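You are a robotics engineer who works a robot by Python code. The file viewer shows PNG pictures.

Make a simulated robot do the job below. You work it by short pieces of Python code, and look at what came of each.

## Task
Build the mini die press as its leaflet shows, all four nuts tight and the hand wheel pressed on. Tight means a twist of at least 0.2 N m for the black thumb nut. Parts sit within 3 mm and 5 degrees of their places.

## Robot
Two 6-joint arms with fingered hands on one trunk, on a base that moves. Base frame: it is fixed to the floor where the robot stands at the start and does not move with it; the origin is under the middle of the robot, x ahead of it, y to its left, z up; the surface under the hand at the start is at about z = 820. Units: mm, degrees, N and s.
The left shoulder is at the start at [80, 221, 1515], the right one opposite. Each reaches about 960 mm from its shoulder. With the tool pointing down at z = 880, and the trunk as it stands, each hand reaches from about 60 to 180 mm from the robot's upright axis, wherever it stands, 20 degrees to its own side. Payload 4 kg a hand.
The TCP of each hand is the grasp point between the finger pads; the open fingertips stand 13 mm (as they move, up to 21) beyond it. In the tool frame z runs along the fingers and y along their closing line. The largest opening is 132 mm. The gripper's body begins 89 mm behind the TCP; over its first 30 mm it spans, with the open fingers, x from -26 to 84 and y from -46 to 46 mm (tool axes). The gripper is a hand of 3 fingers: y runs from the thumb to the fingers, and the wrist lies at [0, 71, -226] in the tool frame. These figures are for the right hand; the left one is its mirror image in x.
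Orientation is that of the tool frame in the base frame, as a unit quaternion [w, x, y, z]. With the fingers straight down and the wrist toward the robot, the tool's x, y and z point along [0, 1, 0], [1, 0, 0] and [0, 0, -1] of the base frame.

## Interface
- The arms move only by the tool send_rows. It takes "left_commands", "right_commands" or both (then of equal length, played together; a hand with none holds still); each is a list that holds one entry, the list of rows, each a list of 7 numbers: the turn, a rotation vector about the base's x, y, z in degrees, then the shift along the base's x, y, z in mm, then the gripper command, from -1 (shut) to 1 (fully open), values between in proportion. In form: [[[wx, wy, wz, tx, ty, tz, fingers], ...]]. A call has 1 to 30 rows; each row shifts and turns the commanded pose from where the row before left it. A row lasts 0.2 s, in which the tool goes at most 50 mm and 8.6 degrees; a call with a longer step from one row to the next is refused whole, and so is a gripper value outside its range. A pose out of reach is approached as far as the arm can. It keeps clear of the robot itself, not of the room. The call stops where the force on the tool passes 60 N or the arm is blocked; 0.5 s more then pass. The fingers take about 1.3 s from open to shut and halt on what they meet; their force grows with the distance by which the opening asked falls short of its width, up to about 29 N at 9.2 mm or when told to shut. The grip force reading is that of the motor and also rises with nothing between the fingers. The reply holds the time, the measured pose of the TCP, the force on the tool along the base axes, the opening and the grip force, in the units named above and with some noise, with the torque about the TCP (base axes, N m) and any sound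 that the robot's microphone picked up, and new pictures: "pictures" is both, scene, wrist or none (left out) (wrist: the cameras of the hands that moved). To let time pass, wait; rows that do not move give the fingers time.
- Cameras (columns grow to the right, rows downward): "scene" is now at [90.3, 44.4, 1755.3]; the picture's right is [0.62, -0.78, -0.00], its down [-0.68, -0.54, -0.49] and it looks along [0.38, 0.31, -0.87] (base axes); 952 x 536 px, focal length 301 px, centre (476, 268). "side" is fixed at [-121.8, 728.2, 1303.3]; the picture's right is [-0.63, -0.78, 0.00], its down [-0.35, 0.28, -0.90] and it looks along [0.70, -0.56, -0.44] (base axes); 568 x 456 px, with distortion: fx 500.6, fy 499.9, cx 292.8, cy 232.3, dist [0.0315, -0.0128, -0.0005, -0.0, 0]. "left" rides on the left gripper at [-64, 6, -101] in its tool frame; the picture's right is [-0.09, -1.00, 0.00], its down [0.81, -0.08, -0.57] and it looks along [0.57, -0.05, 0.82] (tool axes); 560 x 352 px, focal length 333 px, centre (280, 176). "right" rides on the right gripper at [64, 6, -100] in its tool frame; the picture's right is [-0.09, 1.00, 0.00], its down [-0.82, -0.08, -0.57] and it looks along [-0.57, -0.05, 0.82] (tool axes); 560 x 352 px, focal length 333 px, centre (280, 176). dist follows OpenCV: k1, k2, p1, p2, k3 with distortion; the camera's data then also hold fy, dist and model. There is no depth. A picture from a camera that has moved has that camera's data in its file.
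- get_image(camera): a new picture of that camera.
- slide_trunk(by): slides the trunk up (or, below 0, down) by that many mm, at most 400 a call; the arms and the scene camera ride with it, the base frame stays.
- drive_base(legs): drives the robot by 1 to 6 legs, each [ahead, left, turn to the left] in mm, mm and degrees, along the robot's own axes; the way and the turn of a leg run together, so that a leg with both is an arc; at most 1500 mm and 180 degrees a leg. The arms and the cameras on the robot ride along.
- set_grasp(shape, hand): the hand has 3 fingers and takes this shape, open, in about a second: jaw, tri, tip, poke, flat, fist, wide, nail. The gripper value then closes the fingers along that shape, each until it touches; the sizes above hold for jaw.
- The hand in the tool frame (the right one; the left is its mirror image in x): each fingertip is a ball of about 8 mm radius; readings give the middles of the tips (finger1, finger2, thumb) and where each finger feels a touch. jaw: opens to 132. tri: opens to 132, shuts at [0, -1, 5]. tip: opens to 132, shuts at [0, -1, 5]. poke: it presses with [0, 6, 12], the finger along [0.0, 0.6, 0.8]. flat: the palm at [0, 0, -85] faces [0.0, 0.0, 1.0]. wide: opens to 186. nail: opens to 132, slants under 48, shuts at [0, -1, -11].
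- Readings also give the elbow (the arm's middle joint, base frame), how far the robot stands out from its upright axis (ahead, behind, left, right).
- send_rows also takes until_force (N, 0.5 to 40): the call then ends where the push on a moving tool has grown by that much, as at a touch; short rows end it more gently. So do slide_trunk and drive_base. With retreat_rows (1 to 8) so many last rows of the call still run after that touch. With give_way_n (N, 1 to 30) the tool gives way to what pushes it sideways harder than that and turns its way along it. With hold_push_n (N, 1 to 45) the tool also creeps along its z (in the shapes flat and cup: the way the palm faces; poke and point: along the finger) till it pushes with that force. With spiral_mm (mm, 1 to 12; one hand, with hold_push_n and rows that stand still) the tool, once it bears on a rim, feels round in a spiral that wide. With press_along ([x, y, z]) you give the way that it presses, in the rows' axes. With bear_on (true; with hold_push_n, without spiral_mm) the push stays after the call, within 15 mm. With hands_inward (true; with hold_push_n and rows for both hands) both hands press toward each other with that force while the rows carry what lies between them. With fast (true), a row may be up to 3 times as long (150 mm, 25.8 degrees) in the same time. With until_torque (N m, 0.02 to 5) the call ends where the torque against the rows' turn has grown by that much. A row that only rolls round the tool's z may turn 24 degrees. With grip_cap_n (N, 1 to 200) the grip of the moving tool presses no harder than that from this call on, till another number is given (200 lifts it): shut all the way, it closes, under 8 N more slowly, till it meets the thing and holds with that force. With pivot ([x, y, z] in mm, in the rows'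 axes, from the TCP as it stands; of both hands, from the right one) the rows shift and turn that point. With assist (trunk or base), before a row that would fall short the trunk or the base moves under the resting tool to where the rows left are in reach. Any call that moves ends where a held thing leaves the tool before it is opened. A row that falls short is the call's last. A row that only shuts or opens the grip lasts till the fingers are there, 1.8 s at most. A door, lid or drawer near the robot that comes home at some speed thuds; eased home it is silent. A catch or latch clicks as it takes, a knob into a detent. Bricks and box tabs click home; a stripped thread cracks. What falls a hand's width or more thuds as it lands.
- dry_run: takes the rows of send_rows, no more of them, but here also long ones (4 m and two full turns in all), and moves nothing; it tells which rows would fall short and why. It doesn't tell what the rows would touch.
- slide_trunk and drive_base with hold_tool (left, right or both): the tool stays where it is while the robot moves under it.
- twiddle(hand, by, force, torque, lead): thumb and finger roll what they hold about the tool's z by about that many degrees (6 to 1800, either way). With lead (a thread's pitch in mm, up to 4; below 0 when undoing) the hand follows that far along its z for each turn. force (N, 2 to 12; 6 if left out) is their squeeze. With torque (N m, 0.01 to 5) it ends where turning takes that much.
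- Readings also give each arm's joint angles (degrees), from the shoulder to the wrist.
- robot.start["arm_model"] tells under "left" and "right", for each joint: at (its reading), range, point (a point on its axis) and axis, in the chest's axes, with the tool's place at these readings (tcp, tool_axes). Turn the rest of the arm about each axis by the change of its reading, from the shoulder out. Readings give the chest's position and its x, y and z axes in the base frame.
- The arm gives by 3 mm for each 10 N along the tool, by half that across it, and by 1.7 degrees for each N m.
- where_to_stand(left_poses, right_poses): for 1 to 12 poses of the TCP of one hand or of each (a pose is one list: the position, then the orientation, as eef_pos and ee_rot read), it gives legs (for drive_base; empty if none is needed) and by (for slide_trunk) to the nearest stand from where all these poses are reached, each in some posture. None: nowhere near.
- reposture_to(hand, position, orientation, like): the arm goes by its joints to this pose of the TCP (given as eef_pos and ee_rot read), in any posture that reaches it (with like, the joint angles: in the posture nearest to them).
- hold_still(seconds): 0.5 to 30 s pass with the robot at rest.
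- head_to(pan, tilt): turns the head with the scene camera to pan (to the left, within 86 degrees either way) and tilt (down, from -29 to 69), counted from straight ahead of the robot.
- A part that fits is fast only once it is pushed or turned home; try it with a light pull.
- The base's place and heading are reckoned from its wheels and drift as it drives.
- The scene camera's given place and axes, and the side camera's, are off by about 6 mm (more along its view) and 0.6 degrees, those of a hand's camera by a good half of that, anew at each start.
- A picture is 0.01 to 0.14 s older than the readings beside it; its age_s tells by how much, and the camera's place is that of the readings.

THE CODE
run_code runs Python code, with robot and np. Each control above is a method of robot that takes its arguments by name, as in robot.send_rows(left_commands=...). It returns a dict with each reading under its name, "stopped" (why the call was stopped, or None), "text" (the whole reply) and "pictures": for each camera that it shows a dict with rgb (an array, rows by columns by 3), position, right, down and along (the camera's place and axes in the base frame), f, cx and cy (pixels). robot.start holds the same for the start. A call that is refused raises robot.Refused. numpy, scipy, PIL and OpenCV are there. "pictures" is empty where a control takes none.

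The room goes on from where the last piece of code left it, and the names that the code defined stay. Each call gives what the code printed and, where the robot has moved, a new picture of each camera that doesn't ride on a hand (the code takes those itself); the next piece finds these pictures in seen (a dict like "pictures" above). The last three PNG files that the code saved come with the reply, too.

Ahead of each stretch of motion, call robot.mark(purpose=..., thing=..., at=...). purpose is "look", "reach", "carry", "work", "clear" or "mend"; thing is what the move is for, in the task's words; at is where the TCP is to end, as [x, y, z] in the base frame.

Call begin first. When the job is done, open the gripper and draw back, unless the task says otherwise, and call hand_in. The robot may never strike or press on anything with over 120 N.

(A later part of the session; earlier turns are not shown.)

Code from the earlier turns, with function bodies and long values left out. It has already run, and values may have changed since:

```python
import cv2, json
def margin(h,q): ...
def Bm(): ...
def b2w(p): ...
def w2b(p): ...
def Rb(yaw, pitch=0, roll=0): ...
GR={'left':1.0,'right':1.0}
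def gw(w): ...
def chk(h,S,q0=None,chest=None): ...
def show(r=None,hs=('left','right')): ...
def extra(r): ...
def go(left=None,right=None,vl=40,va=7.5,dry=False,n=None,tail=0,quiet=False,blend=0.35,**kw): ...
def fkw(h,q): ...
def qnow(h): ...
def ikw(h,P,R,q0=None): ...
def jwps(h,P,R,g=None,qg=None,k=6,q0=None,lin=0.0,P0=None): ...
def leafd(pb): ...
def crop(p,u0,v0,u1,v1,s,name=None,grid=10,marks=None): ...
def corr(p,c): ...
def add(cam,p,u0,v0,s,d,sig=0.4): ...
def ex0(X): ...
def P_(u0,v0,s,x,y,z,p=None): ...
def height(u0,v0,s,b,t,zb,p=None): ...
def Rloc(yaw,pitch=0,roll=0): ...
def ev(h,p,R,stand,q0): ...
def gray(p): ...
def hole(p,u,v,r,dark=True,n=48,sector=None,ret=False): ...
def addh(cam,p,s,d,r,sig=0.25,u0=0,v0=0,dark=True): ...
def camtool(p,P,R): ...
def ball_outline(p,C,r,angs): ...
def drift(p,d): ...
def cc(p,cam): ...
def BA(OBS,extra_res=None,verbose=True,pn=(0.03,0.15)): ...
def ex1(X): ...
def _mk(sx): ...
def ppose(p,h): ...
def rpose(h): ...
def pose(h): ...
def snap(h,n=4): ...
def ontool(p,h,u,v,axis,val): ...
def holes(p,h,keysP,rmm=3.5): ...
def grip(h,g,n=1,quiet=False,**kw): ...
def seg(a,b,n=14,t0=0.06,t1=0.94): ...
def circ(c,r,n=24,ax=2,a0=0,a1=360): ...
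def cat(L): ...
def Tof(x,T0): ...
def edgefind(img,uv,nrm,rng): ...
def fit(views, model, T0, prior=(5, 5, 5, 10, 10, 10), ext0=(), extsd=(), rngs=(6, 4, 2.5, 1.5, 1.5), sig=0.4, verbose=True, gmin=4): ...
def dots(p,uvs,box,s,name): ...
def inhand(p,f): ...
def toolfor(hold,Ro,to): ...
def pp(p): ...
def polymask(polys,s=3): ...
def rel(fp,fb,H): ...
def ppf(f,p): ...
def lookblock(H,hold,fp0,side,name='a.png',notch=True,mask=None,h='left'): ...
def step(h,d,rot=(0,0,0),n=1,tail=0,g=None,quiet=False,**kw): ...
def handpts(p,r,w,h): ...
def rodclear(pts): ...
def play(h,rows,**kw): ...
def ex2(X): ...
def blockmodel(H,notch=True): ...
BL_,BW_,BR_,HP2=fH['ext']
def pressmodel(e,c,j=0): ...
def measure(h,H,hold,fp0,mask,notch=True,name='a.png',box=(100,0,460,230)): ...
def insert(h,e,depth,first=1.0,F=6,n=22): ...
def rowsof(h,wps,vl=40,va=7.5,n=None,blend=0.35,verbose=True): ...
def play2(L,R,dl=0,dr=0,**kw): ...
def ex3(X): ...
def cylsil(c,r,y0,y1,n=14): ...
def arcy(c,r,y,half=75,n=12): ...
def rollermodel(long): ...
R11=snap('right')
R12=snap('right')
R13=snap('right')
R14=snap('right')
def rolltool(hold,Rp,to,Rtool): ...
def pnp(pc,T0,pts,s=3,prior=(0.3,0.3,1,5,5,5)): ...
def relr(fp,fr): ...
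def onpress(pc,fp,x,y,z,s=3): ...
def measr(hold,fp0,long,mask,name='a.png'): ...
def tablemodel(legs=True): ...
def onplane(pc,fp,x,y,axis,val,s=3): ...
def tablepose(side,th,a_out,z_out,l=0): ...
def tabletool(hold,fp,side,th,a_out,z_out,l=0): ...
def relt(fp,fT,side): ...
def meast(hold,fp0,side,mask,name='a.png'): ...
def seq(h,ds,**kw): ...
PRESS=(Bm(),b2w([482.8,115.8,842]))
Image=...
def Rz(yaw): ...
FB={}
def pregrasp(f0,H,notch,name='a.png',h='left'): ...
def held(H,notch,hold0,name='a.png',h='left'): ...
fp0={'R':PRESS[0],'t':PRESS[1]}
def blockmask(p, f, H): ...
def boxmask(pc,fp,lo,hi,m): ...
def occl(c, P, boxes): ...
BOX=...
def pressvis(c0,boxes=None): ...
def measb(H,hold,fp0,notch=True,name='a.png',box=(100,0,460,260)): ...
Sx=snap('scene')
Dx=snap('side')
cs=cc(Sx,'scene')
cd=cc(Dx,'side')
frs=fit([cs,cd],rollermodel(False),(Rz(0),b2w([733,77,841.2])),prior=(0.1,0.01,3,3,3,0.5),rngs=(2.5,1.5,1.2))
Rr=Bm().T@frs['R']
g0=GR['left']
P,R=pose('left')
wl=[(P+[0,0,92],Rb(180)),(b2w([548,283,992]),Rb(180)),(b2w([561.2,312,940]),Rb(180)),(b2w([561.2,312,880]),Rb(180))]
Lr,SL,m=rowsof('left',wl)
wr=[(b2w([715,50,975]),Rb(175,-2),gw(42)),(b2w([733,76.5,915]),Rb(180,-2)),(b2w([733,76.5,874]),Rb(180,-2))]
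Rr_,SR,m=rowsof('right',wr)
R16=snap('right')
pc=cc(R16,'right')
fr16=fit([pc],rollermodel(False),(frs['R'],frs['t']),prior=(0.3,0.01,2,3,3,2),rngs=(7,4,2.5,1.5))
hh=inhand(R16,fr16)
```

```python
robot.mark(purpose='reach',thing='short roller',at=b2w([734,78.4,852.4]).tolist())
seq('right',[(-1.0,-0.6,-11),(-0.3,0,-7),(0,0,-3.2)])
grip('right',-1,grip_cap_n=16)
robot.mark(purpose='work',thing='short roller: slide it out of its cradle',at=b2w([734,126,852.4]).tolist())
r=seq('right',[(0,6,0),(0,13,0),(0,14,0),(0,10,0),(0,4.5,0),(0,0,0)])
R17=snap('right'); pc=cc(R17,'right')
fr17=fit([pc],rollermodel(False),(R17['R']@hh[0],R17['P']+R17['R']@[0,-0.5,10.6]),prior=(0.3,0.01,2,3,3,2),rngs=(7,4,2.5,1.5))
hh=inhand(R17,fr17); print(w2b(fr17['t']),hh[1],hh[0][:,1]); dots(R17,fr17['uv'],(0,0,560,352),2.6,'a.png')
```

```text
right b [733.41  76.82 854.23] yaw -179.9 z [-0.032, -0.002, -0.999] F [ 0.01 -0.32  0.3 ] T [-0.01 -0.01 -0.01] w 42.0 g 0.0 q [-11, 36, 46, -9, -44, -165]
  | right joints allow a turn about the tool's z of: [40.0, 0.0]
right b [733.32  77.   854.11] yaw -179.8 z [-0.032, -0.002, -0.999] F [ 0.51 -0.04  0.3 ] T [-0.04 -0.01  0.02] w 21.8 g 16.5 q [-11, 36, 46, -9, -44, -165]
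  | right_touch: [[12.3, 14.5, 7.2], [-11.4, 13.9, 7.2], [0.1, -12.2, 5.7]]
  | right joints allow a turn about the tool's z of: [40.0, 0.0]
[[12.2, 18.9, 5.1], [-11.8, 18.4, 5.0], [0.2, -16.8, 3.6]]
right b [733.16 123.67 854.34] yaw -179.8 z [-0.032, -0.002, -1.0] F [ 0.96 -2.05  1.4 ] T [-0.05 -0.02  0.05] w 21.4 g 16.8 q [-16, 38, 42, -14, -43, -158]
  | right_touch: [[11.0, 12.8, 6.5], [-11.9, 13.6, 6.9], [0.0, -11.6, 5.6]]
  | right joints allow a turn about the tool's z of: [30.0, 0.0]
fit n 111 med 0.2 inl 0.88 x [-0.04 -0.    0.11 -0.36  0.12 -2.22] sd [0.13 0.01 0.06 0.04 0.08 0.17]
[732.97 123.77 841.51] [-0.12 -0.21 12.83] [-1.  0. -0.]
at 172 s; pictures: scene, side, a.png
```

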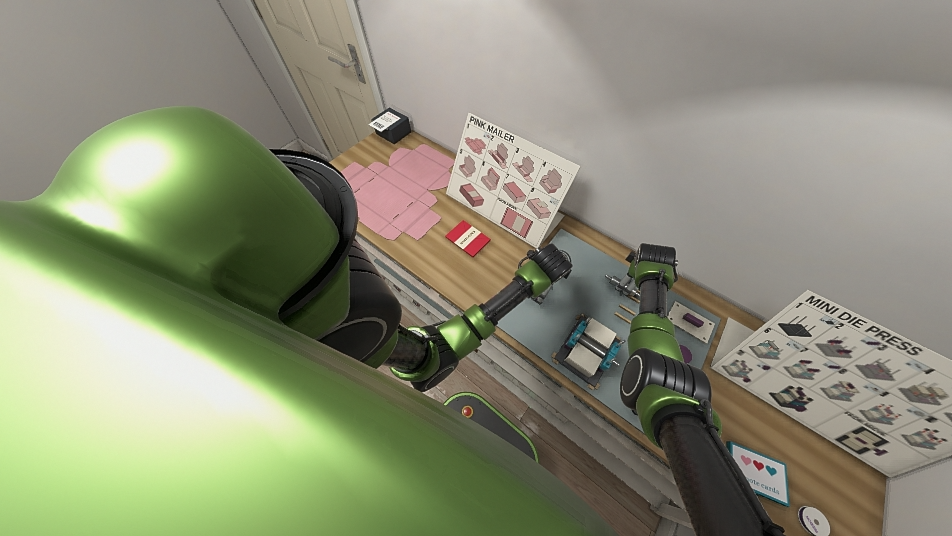

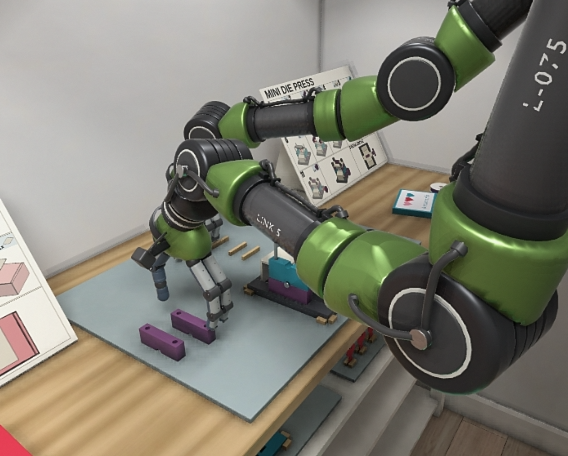

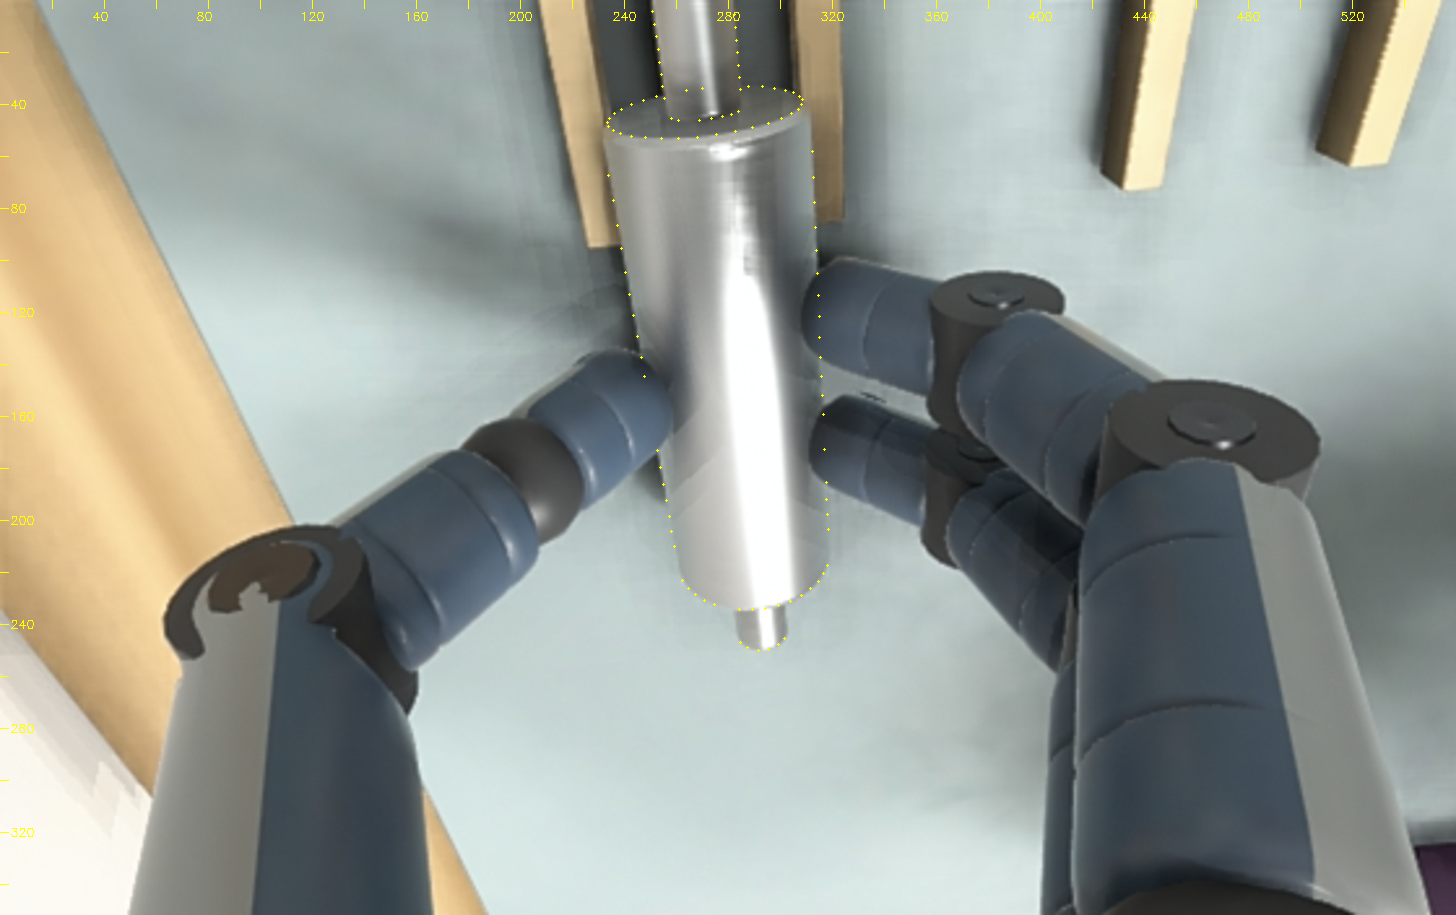

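```python
robot.mark(purpose='reach',thing='short roller',at=b2w([733,125,842.5]).tolist())
grip('right',gw(37),quiet=True)
seq('right',[(0.3,1.5,-4),(0,0,-4),(0,0,-3.4),(0,0,0)],until_force=6)
grip('right',-1,grip_cap_n=200)
R18=snap('right'); pc=cc(R18,'right')
fr18=fit([pc],rollermodel(False),(R18['R']@hh[0],R18['P']+R18['R']@[0.5,0.5,1.3]),prior=(0.5,0.01,2,3,3,2),rngs=(7,4,2.5,1.5))
hr18=inhand(R18,fr18); print(w2b(fr18['t']),hr18[1],hr18[0][:,1]); dots(R18,fr18['uv'],(0,0,560,352),2.6,'a.png')
```

```text
right b [731.64 125.11 844.19] yaw -179.9 z [-0.029, -0.001, -1.0] F [-0.81 -0.28  3.7 ] T [ 0.01 -0.11  0.  ] w 36.4 g 0.0 q [-16, 39, 38, -14, -40, -157]
  | right_touch: [-, -, [-1.8, -29.0, 13.9]]
  | right joints allow a turn about the tool's z of: [30.0, 0.0]
right b [732.86 125.97 842.43] yaw -179.9 z [-0.031, -0.002, -1.0] F [2.61 0.38 0.5 ] T [ 0.03 -0.05  0.  ] w 24.8 g 28.4 q [-16, 39, 37, -15, -40, -157]
  | right_touch: [[11.6, 13.5, 3.4], [-12.2, 14.8, 5.1], [0.1, -13.6, 2.9]]
  | right joints allow a turn about the tool's z of: [30.0, 0.0]
[[12.2, 18.6, 5.0], [-12.2, 18.8, 5.0], [-0.3, -18.5, 3.0]]
fit n 114 med 0.17 inl 0.95 x [ 0.04  0.   -0.08  0.6  -0.68  0.82] sd [0.11 0.01 0.05 0.03 0.06 0.13]
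[732.92 124.79 841.97] [ 1.18 -0.07  0.46] [-1. -0. -0.]
at 176 s; pictures: scene, side, a.png
```

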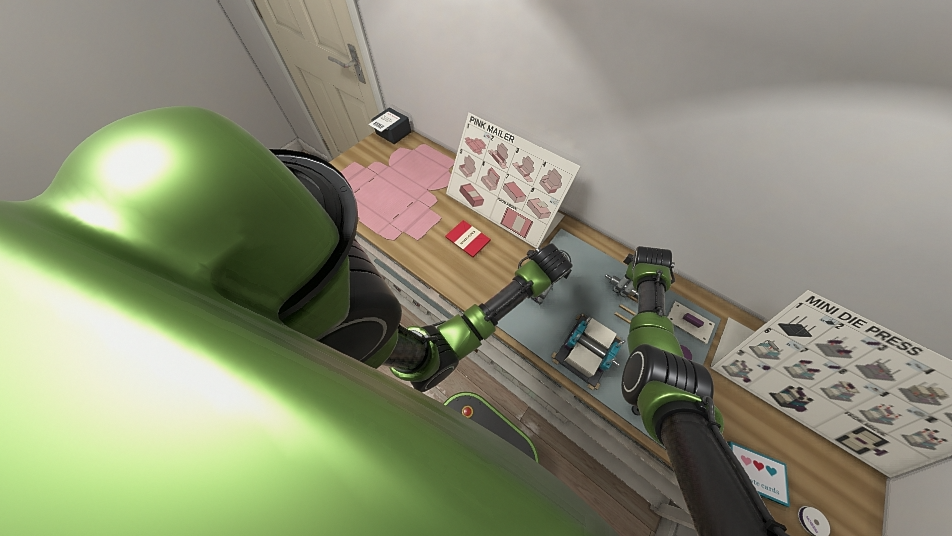

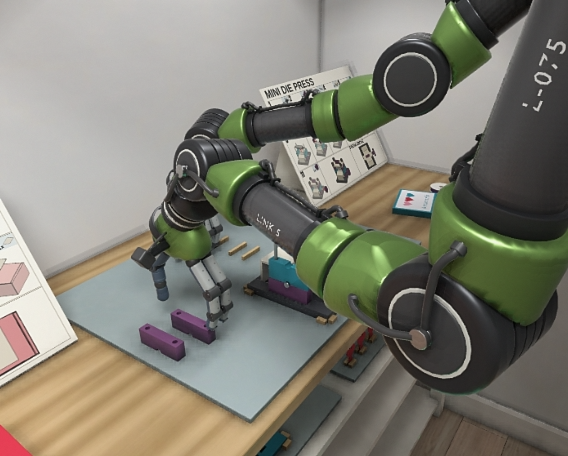

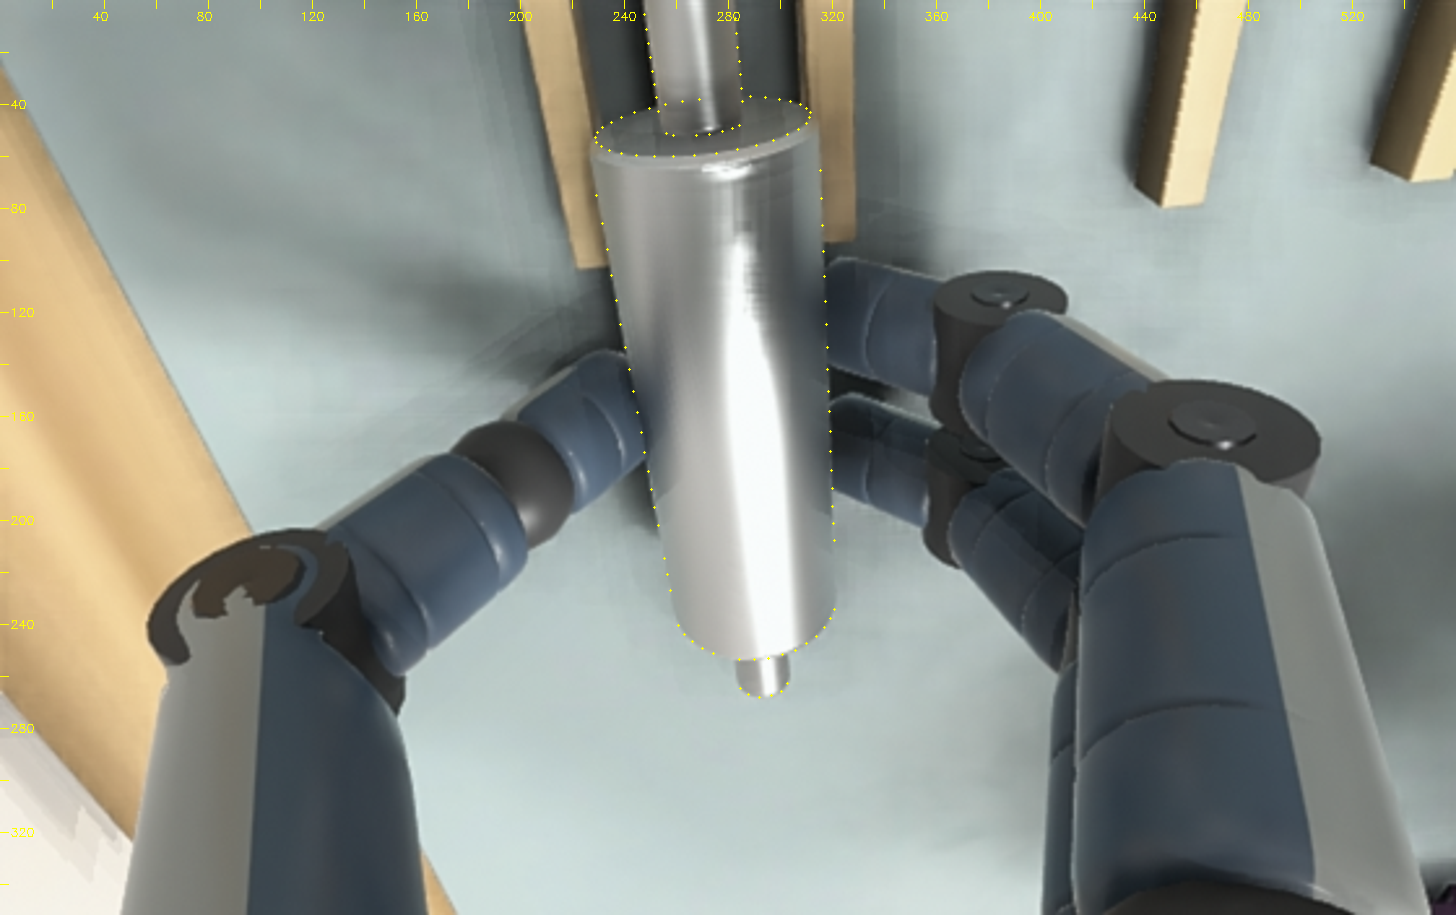

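```python
Pt,Rt=rolltool(hr18,PRESS[0],pp([0,0,59.5+19]),Rb(180,-1.5))
robot.mark(purpose='carry',thing='short roller',at=(Pt-[0,0,19]).tolist())
P,R=pose('right')
wp=[(P+[0,0,35],R),(b2w([640,120,985]),Rt),(Pt+[0,0,66],Rt),(Pt,Rt)]
rows,S,m=rowsof('right',wp,vl=34); print([w2b(s[0]).round().tolist() for s in S])
go(right=wp,vl=34,tail=1)
BOX[5]=((-38.5,40.5,0.5),(38.5,57.5,60.5))
FINGR=polymask([[(150,610),(270,530),(440,450),(600,340),(660,360),(660,450),(540,580),(410,700),(360,915),(150,915)],[(810,250),(1070,265),(1330,400),(1456,915),(1040,915),(1040,670),(810,490)]],s=2.6)
def measroll(hold,fp0,name='a.png'):
    p=snap('right'); pc=cc(p,'right')
    fr=fit([pc],rollermodel(False),(p['R']@hold[0],p['P']+p['R']@hold[1]),prior=(1,0.01,1,3,3,3),rngs=(4,2.5,1.5))
    m=np.zeros((352,560),np.uint8); boxmask(pc,fr,(-14,-40,-10),(14,40,14),m); boxmask(pc,fr,(-5,-60,-5),(5,60,5),m)
    pc['mask']=FINGR|(cv2.dilate(m,np.ones((5,5),np.uint8))>0)
    fp=fit([pc],pressvis(fp0['R'].T@(pc['position']-fp0['t'])),(fp0['R'],fp0['t']),prior=(0.2,0.2,0.5,2,2,2),rngs=(10,7,4,2.5,1.5,1.5))
    print(w2b(fp['t'])); t,ax=relr(fp,fr); dots(p,fp['uv']+fr['uv'],(0,0,560,352),2.6,name); return p,fp,fr,t,ax
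R19,fp19,fr19,t,ax=measroll(hr18,fp0)
```

```text
right 14 min margin 9 q [ -25.   -3.  112.  -16.  -73. -155.]
[[733.0, 126.0, 842.0], [733.0, 126.0, 857.0], [725.0, 125.0, 886.0], [704.0, 124.0, 910.0], [684.0, 123.0, 935.0], [662.0, 121.0, 958.0], [638.0, 120.0, 975.0], [610.0, 119.0, 984.0], [579.0, 119.0, 986.0], [546.0, 118.0, 986.0], [514.0, 118.0, 987.0], [488.0, 117.0, 981.0], [483.0, 117.0, 955.0], [483.0, 117.0, 931.0], [483.0, 117.0, 921.0]]
right b [483.83 115.84 921.66] yaw -179.8 z [-0.026, -0.0, -1.0] F [-0.4   0.43 -3.5 ] T [ 0.02  0.01 -0.04] w 24.8 g 28.8 q [-25, -3, 112, -16, -73, -156]
  | right_touch: [[12.2, 14.4, 3.1], [-10.4, 14.1, 2.5], [0.0, -13.6, 2.0]]
  | right joints allow a turn about the tool's z of: [70.0, -10.0]
fit n 119 med 0.21 inl 0.94 x [ 0.65  0.   -0.18  0.24  0.11  0.56] sd [0.12 0.01 0.04 0.03 0.07 0.15]
fit n 133 med 0.3 inl 0.8 x [-0.19 -0.06  0.36  0.41  1.63  0.16] sd [0.07 0.07 0.03 0.11 0.12 0.08]
[483.21 117.43 842.16]
roller rel [ 0.98 -2.93 79.59] axis [ 0.56 99.99  1.56]
at 179 s; pictures: scene, side, a.png
```

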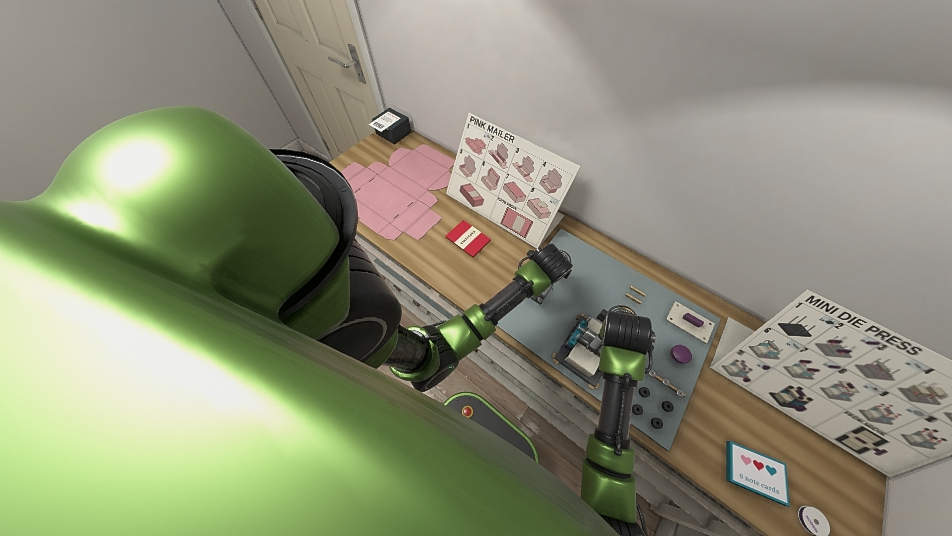

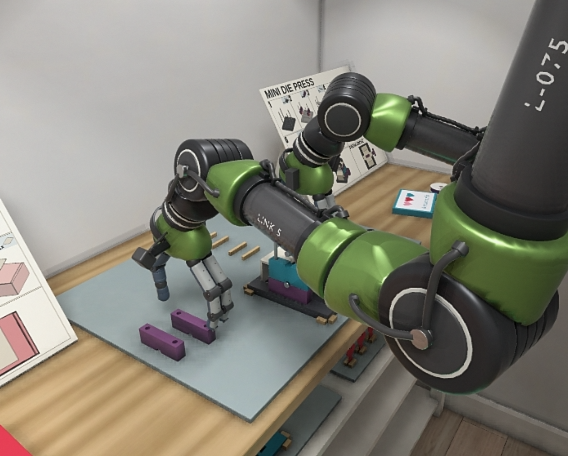

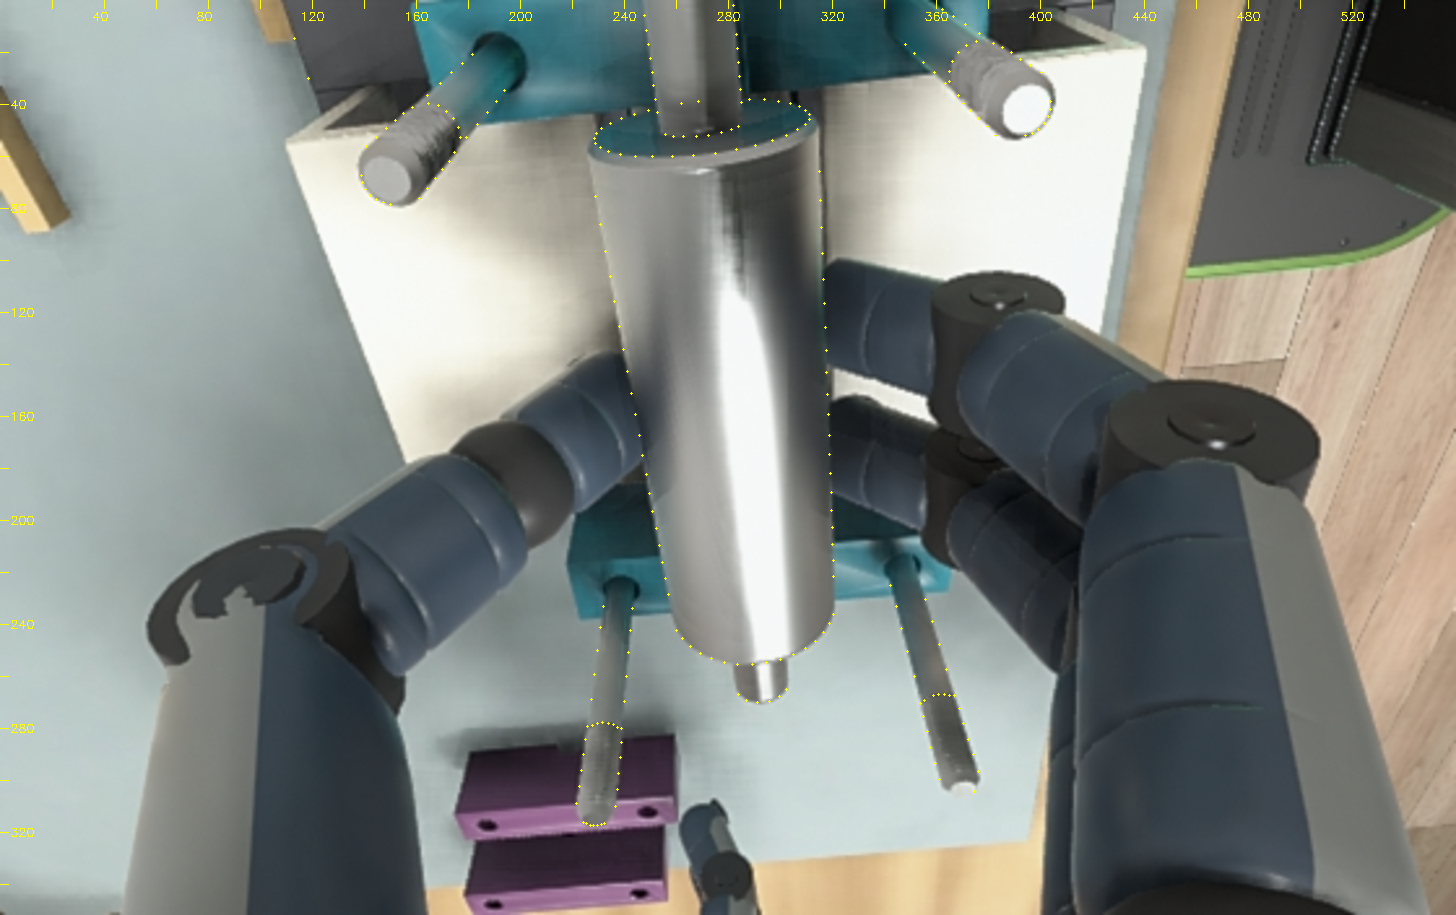

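```python
pc=cc(R19,'right')
for x,y in [(520,122),(620,113),(800,89),(900,79),(590,563),(650,559),(850,544),(930,538)]:
    print(onplane(pc,fp19,x,y,2,59.5,s=2.6))
g=GR['right']
r=play('right',[[*map(float,b2w([-0.7,0,0.3])),*map(float,b2w([-0.9,2.8,-2])),g],[0,0,0,0,0,-1.5,g],[0,0,0,0,0,0,g]])
R20,fp20,fr20,t,ax=measroll(inhand(R19,fr19),fp19)
```

```text
[ 26.77 -41.22  59.5 ]
[ 12.55 -40.93  59.5 ]
[-12.88 -41.45  59.5 ]
[-26.78 -41.3   59.5 ]
[32.83 41.91 59.5 ]
[20.99 42.3  59.5 ]
[-18.26  43.15  59.5 ]
[-33.84  43.49  59.5 ]
fit n 120 med 0.21 inl 0.93 x [-0.03  0.    0.02  0.   -0.01  0.05] sd [0.12 0.01 0.05 0.03 0.07 0.15]
fit n 129 med 0.28 inl 0.81 x [ 0.1   0.05 -0.06 -0.84  0.19 -1.74] sd [0.07 0.07 0.03 0.11 0.13 0.09]
[482.37 117.61 840.42]
roller rel [-0.43  0.49 76.04] axis [  0.53 100.    -0.01]
at 180 s; pictures: scene, side, a.png
```

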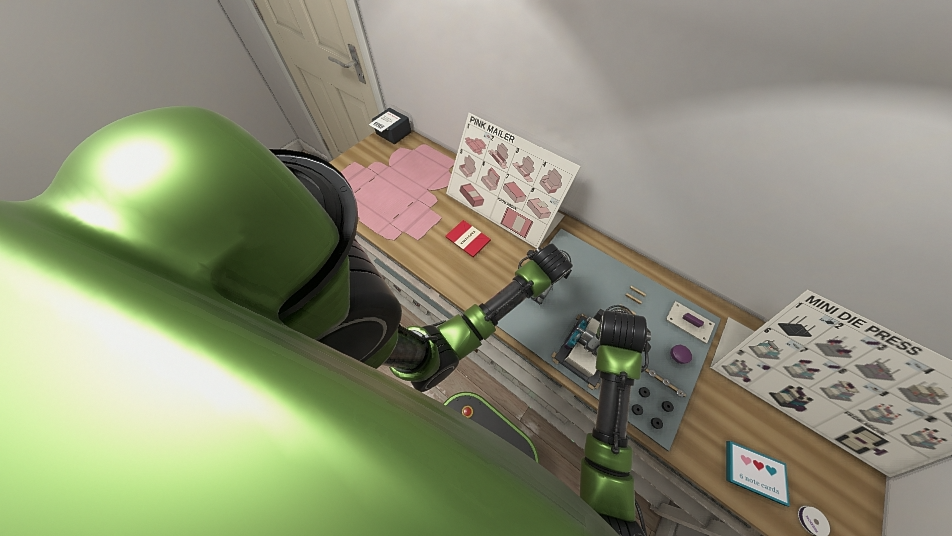

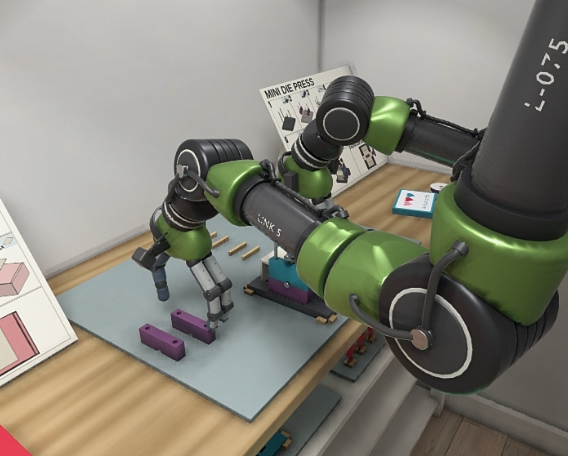

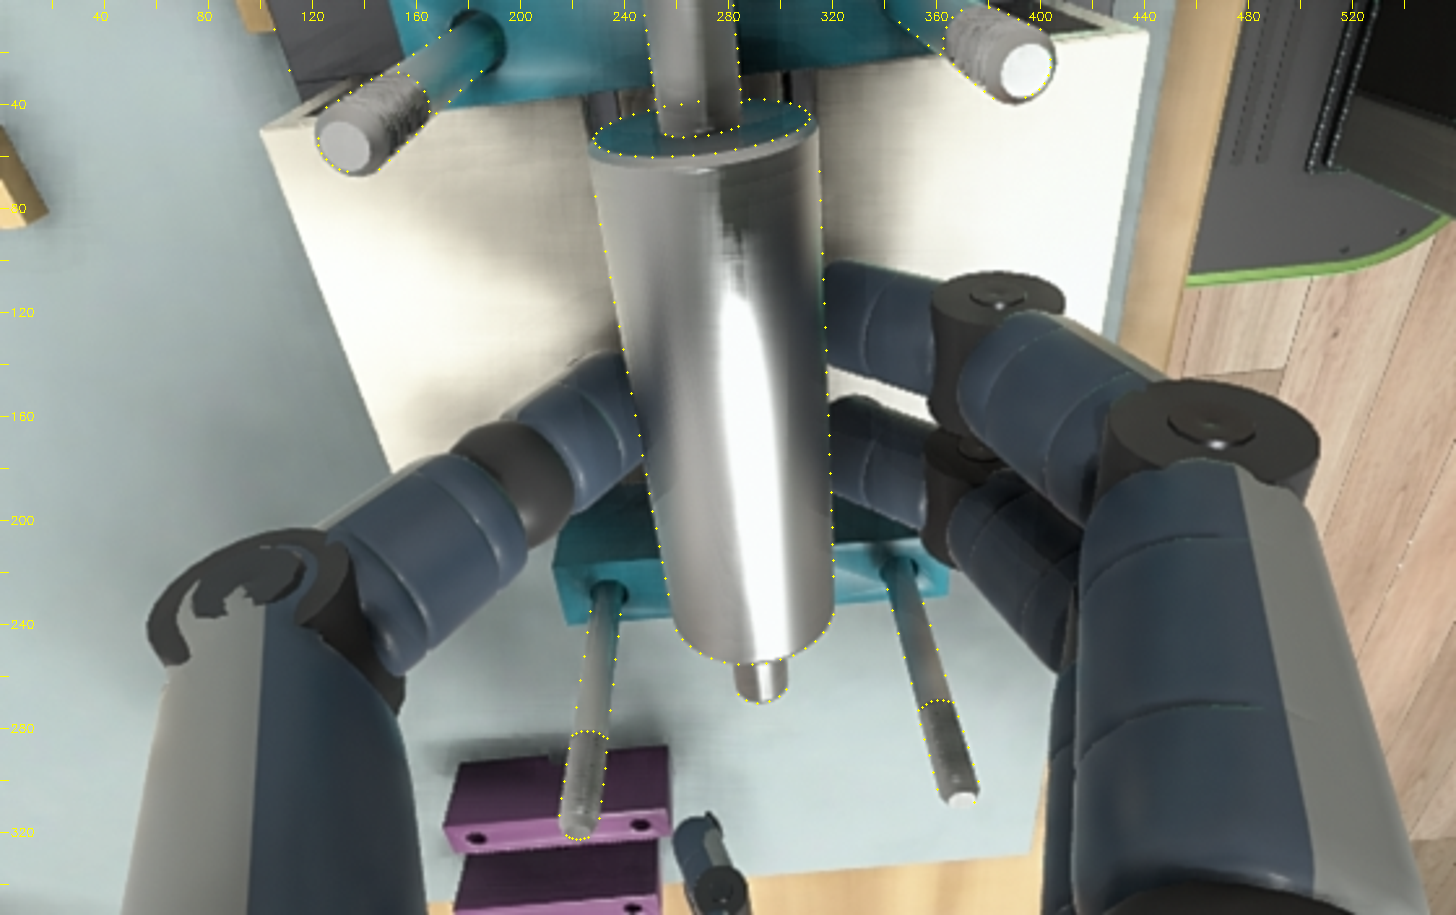

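```python
r=seq('right',[(0.3,-0.3,-2)]+[(0,0,-2)]*9+[(0,0,0)],until_force=7)
R21,fp21,fr21,t,ax=measroll(inhand(R20,fr20),fp20)
```

```text
right b [481.59 119.46 900.83] yaw -179.9 z [-0.029, -0.012, -1.0] F [ 0.9 -1.2  2.1] T [-0.   -0.01 -0.04] w 24.9 g 29.2 q [-26, -4, 108, -17, -70, -154]
  | right_touch: [[12.6, 12.2, 2.3], [-11.2, 12.3, 2.8], [0.1, -13.3, 2.7]]
  | right joints allow a turn about the tool's z of: [80.0, -10.0]
fit n 120 med 0.34 inl 0.84 x [ 0.29 -0.    0.11  0.52  0.13  0.38] sd [0.14 0.01 0.06 0.04 0.09 0.18]
fit n 123 med 0.32 inl 0.83 x [ 0.04  0.01 -0.07 -0.36  0.51  1.04] sd [0.05 0.06 0.03 0.09 0.08 0.05]
[482.   118.12 841.45]
roller rel [ 0.42  0.47 59.83] axis [  0.31 100.     0.64]
at 183 s; pictures: scene, side, a.png
```

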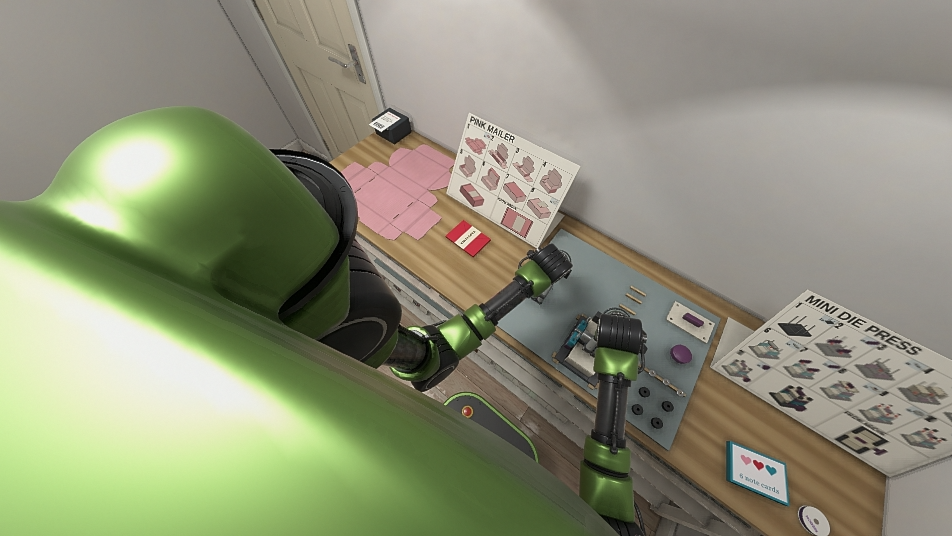

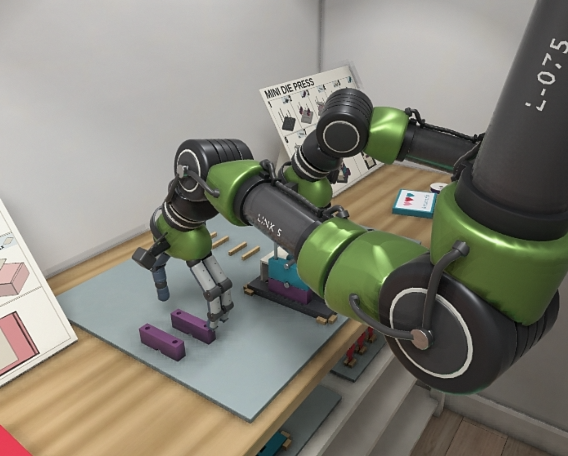

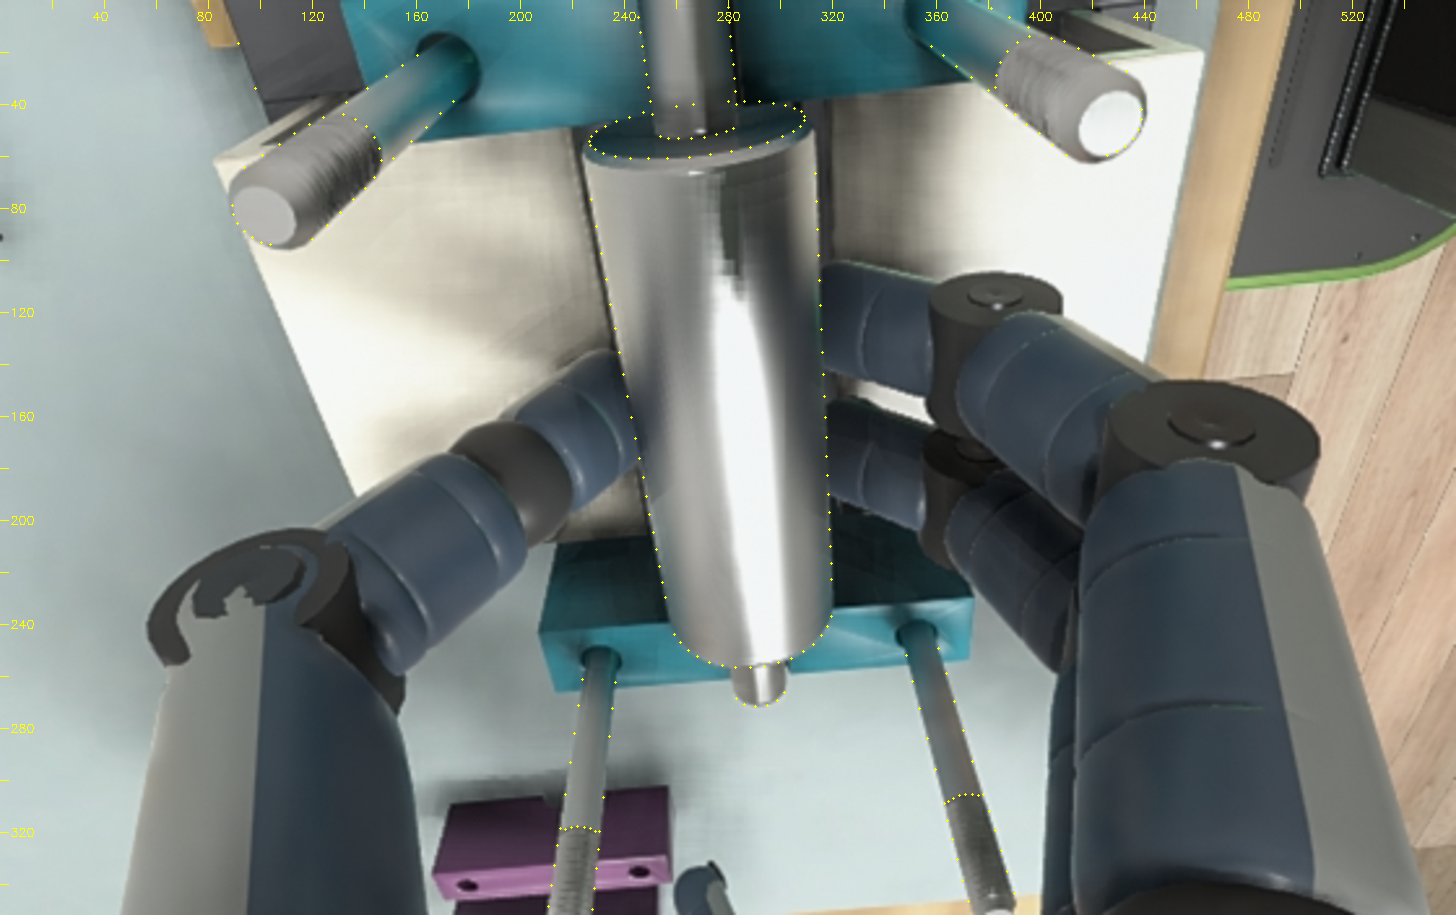

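```python
L40,f40,h40=pregrasp(FB['cA'],HP2,False)
fH=fit([cc(L40,'left')],blockmodel(HP2,False),(Rz(0),f40['t']),prior=(0.05,0.05,3,4,4,3),ext0=(BL_,BW_,BR_,HP2),extsd=(0.01,0.05,0.2,2),rngs=(2,1.5,1.5))
HC=fH['ext'][3]
for z in (852,876,900,950):
  for yw,pi,ro in [(180,0,0),(180,0,3),(180,0,-3),(180,4,0),(180,-4,0)]:
    q,ok=ikw('left',b2w([571.7,364.5,z]),Rb(yw,pi,ro)); print(z,yw,pi,ro,q.round(1))
print(qnow('left'),ikw('left',*pose('left'))[0])
```

```text
fit n 132 med 0.17 inl 1.0 x [ 0.02  0.21  0.12 -0.57  1.32  0.96] sd [0.15 0.22 0.11 0.06 0.06 0.12]
block [557.27 314.58 854.52] in hand [-2.54  5.51 22.74] [179.93  -0.29 -89.84]
fit n 132 med 0.16 inl 1.0 x [-0.01  0.01  0.16 -0.05  0.    0.01 37.82  7.87  3.65 25.57] sd [0.05 0.05 0.06 0.03 0.07 0.13 0.01 0.03 0.03 0.19]
852 180 0 0 [  -6.     3.1   92.6   -5.   -56.  -172.2]
852 180 0 3 [  -7.6    3.3   92.2   -9.   -56.5 -170.6]
852 180 0 -3 [  -4.3    2.9   92.7   -0.9  -55.6 -173.8]
852 180 4 0 [  -6.2    0.7   94.4   -5.9  -51.5 -171.4]
852 180 -4 0 [  -5.7    5.5   90.4   -4.2  -60.2 -172.8]
876 180 0 0 [  -6.     3.2   96.4   -4.8  -60.  -172.6]
876 180 0 3 [  -7.6    3.4   96.1   -8.6  -60.4 -171.3]
876 180 0 -3 [  -4.3    3.    96.6   -0.9  -59.6 -173.9]
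876 180 4 0 [  -6.2    0.8   98.3   -5.6  -55.5 -171.9]
876 180 -4 0 [  -5.7    5.6   94.2   -4.   -64.2 -173.2]
900 180 0 0 [  -6.     3.5  100.1   -4.6  -63.9 -173. ]
900 180 0 3 [  -7.6    3.7   99.7   -8.3  -64.3 -172. ]
900 180 0 -3 [  -4.3    3.3  100.2   -0.8  -63.6 -174. ]
900 180 4 0 [  -6.2    1.1  102.    -5.4  -59.5 -172.4]
900 180 -4 0 [  -5.7    6.    97.8   -3.9  -68.1 -173.5]
950 180 0 0 [  -5.9    5.   106.7   -4.3  -72.1 -173.7]
950 180 0 3 [  -7.6    5.2  106.4   -7.8  -72.4 -173.2]
950 180 0 -3 [  -4.3    4.9  106.9   -0.8  -71.8 -174.1]
950 180 4 0 [  -6.2    2.5  108.8   -5.   -67.7 -173.2]
950 180 -4 0 [  -5.7    7.5  104.4   -3.7  -76.2 -174. ]
[ -14.     3.2   96.6  -11.   -60.9 -163.3] [ -13.63    3.24   96.59  -10.52  -61.16 -163.79]
at 189 s; pictures: a.png
```

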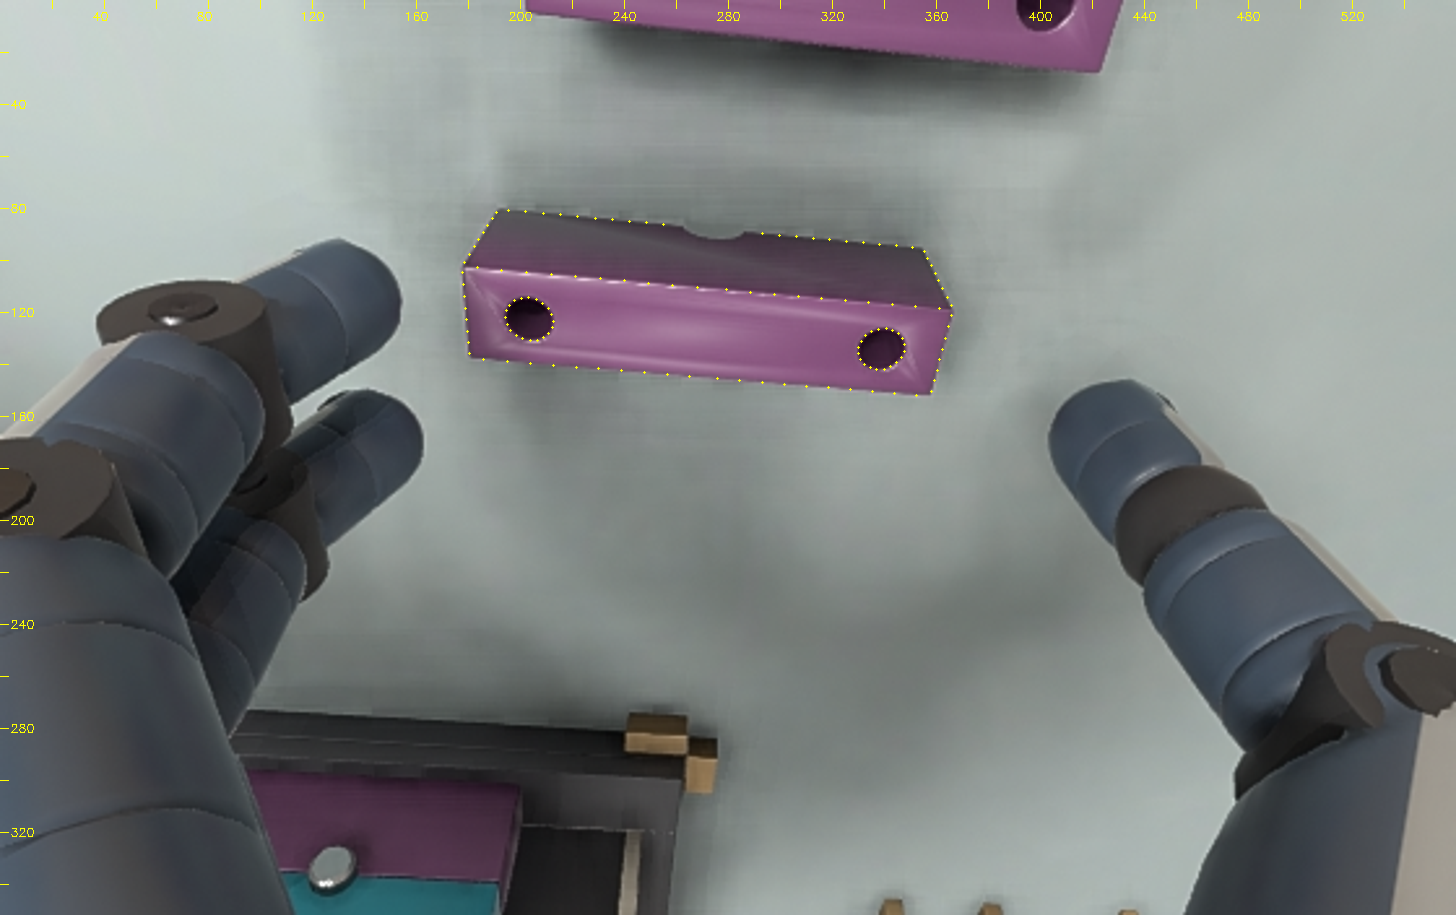

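```python
robot.mark(purpose='clear',thing='short roller',at=b2w([610,-126,996]).tolist())
grip('right',gw(44),quiet=True)
P,R=pose('right')
wr=[(P+[0,0,92],R),(b2w([530,30,998]),Rb(170)),(b2w([610,-126,998]),Rb(150))]
Rr_,SR,m=rowsof('right',wr); print([round(rodclear(handpts(s[0],s[1],44,'right'))) for s in SR])
g=GR['left']
Lr=[[0,0,0,*map(float,b2w(d)),g] for d in [(-1.6,2.3,-8),(-0.7,0.3,-8),(0,0,-6),(0,0,-3.2)]]
robot.mark(purpose='reach',thing='first purple cap',at=b2w([561.5,313.5,852.5]).tolist())
play2(Lr,Rr_,dl=len(Rr_)-5)
grip('left',-1,grip_cap_n=18)
L41,f41,h41=held(HC,False,(h40[0],np.array([0,3.6,-2.5])))
```

```text
right 12 min margin 10 q [   7.   15.  102.  -15.  -80. -160.]
[21, 21, 21, 31, 29, 36, 32, 50, 78, 108, 138, 161, 171]
left b [560.96 314.74 852.1 ] yaw -179.7 z [0.002, 0.002, -1.0] F [ 0.49 -0.46 -0.3 ] T [ 0.05 -0.03  0.  ] w 90.6 g 0.0 q [-14, 2, 93, -11, -57, -163]
right b [ 609.52 -127.95  994.87] yaw 150.4 z [0.006, 0.001, -1.0] F [ 0.6  -0.07 -0.3 ] T [ 0.01 -0.   -0.04] w 44.2 g 0.0 q [7, 15, 102, -14, -79, -160]
  | left joints allow a turn about the tool's z of: [0.0, -110.0]
  | right joints allow a turn about the tool's z of: [70.0, -10.0]
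left b [560.93 314.74 851.99] yaw -179.7 z [0.002, 0.002, -1.0] F [-0.11 -0.38 -0.3 ] T [ 0.01  0.02 -0.02] w 61.6 g 18.5 q [-14, 2, 93, -11, -57, -163]
  | left_touch: [[-6.2, 40.4, 1.9], [9.0, 43.4, 6.7], [0.2, -32.5, 4.5]]
  | left joints allow a turn about the tool's z of: [0.0, -110.0]
[[-12.8, 37.9, 4.9], [12.3, 42.0, 5.0], [-0.8, -38.6, 3.0]]
fit n 118 med 0.17 inl 0.96 x [-0.6  -0.65  0.84 -2.16 -1.01  1.05] sd [0.15 0.29 0.19 0.07 0.07 0.1 ]
block [555.17 313.7  855.55] in hand [ 1.01  5.76 -3.56] [179.33   0.36 -90.68]
at 197 s; pictures: scene, side, a.png
```

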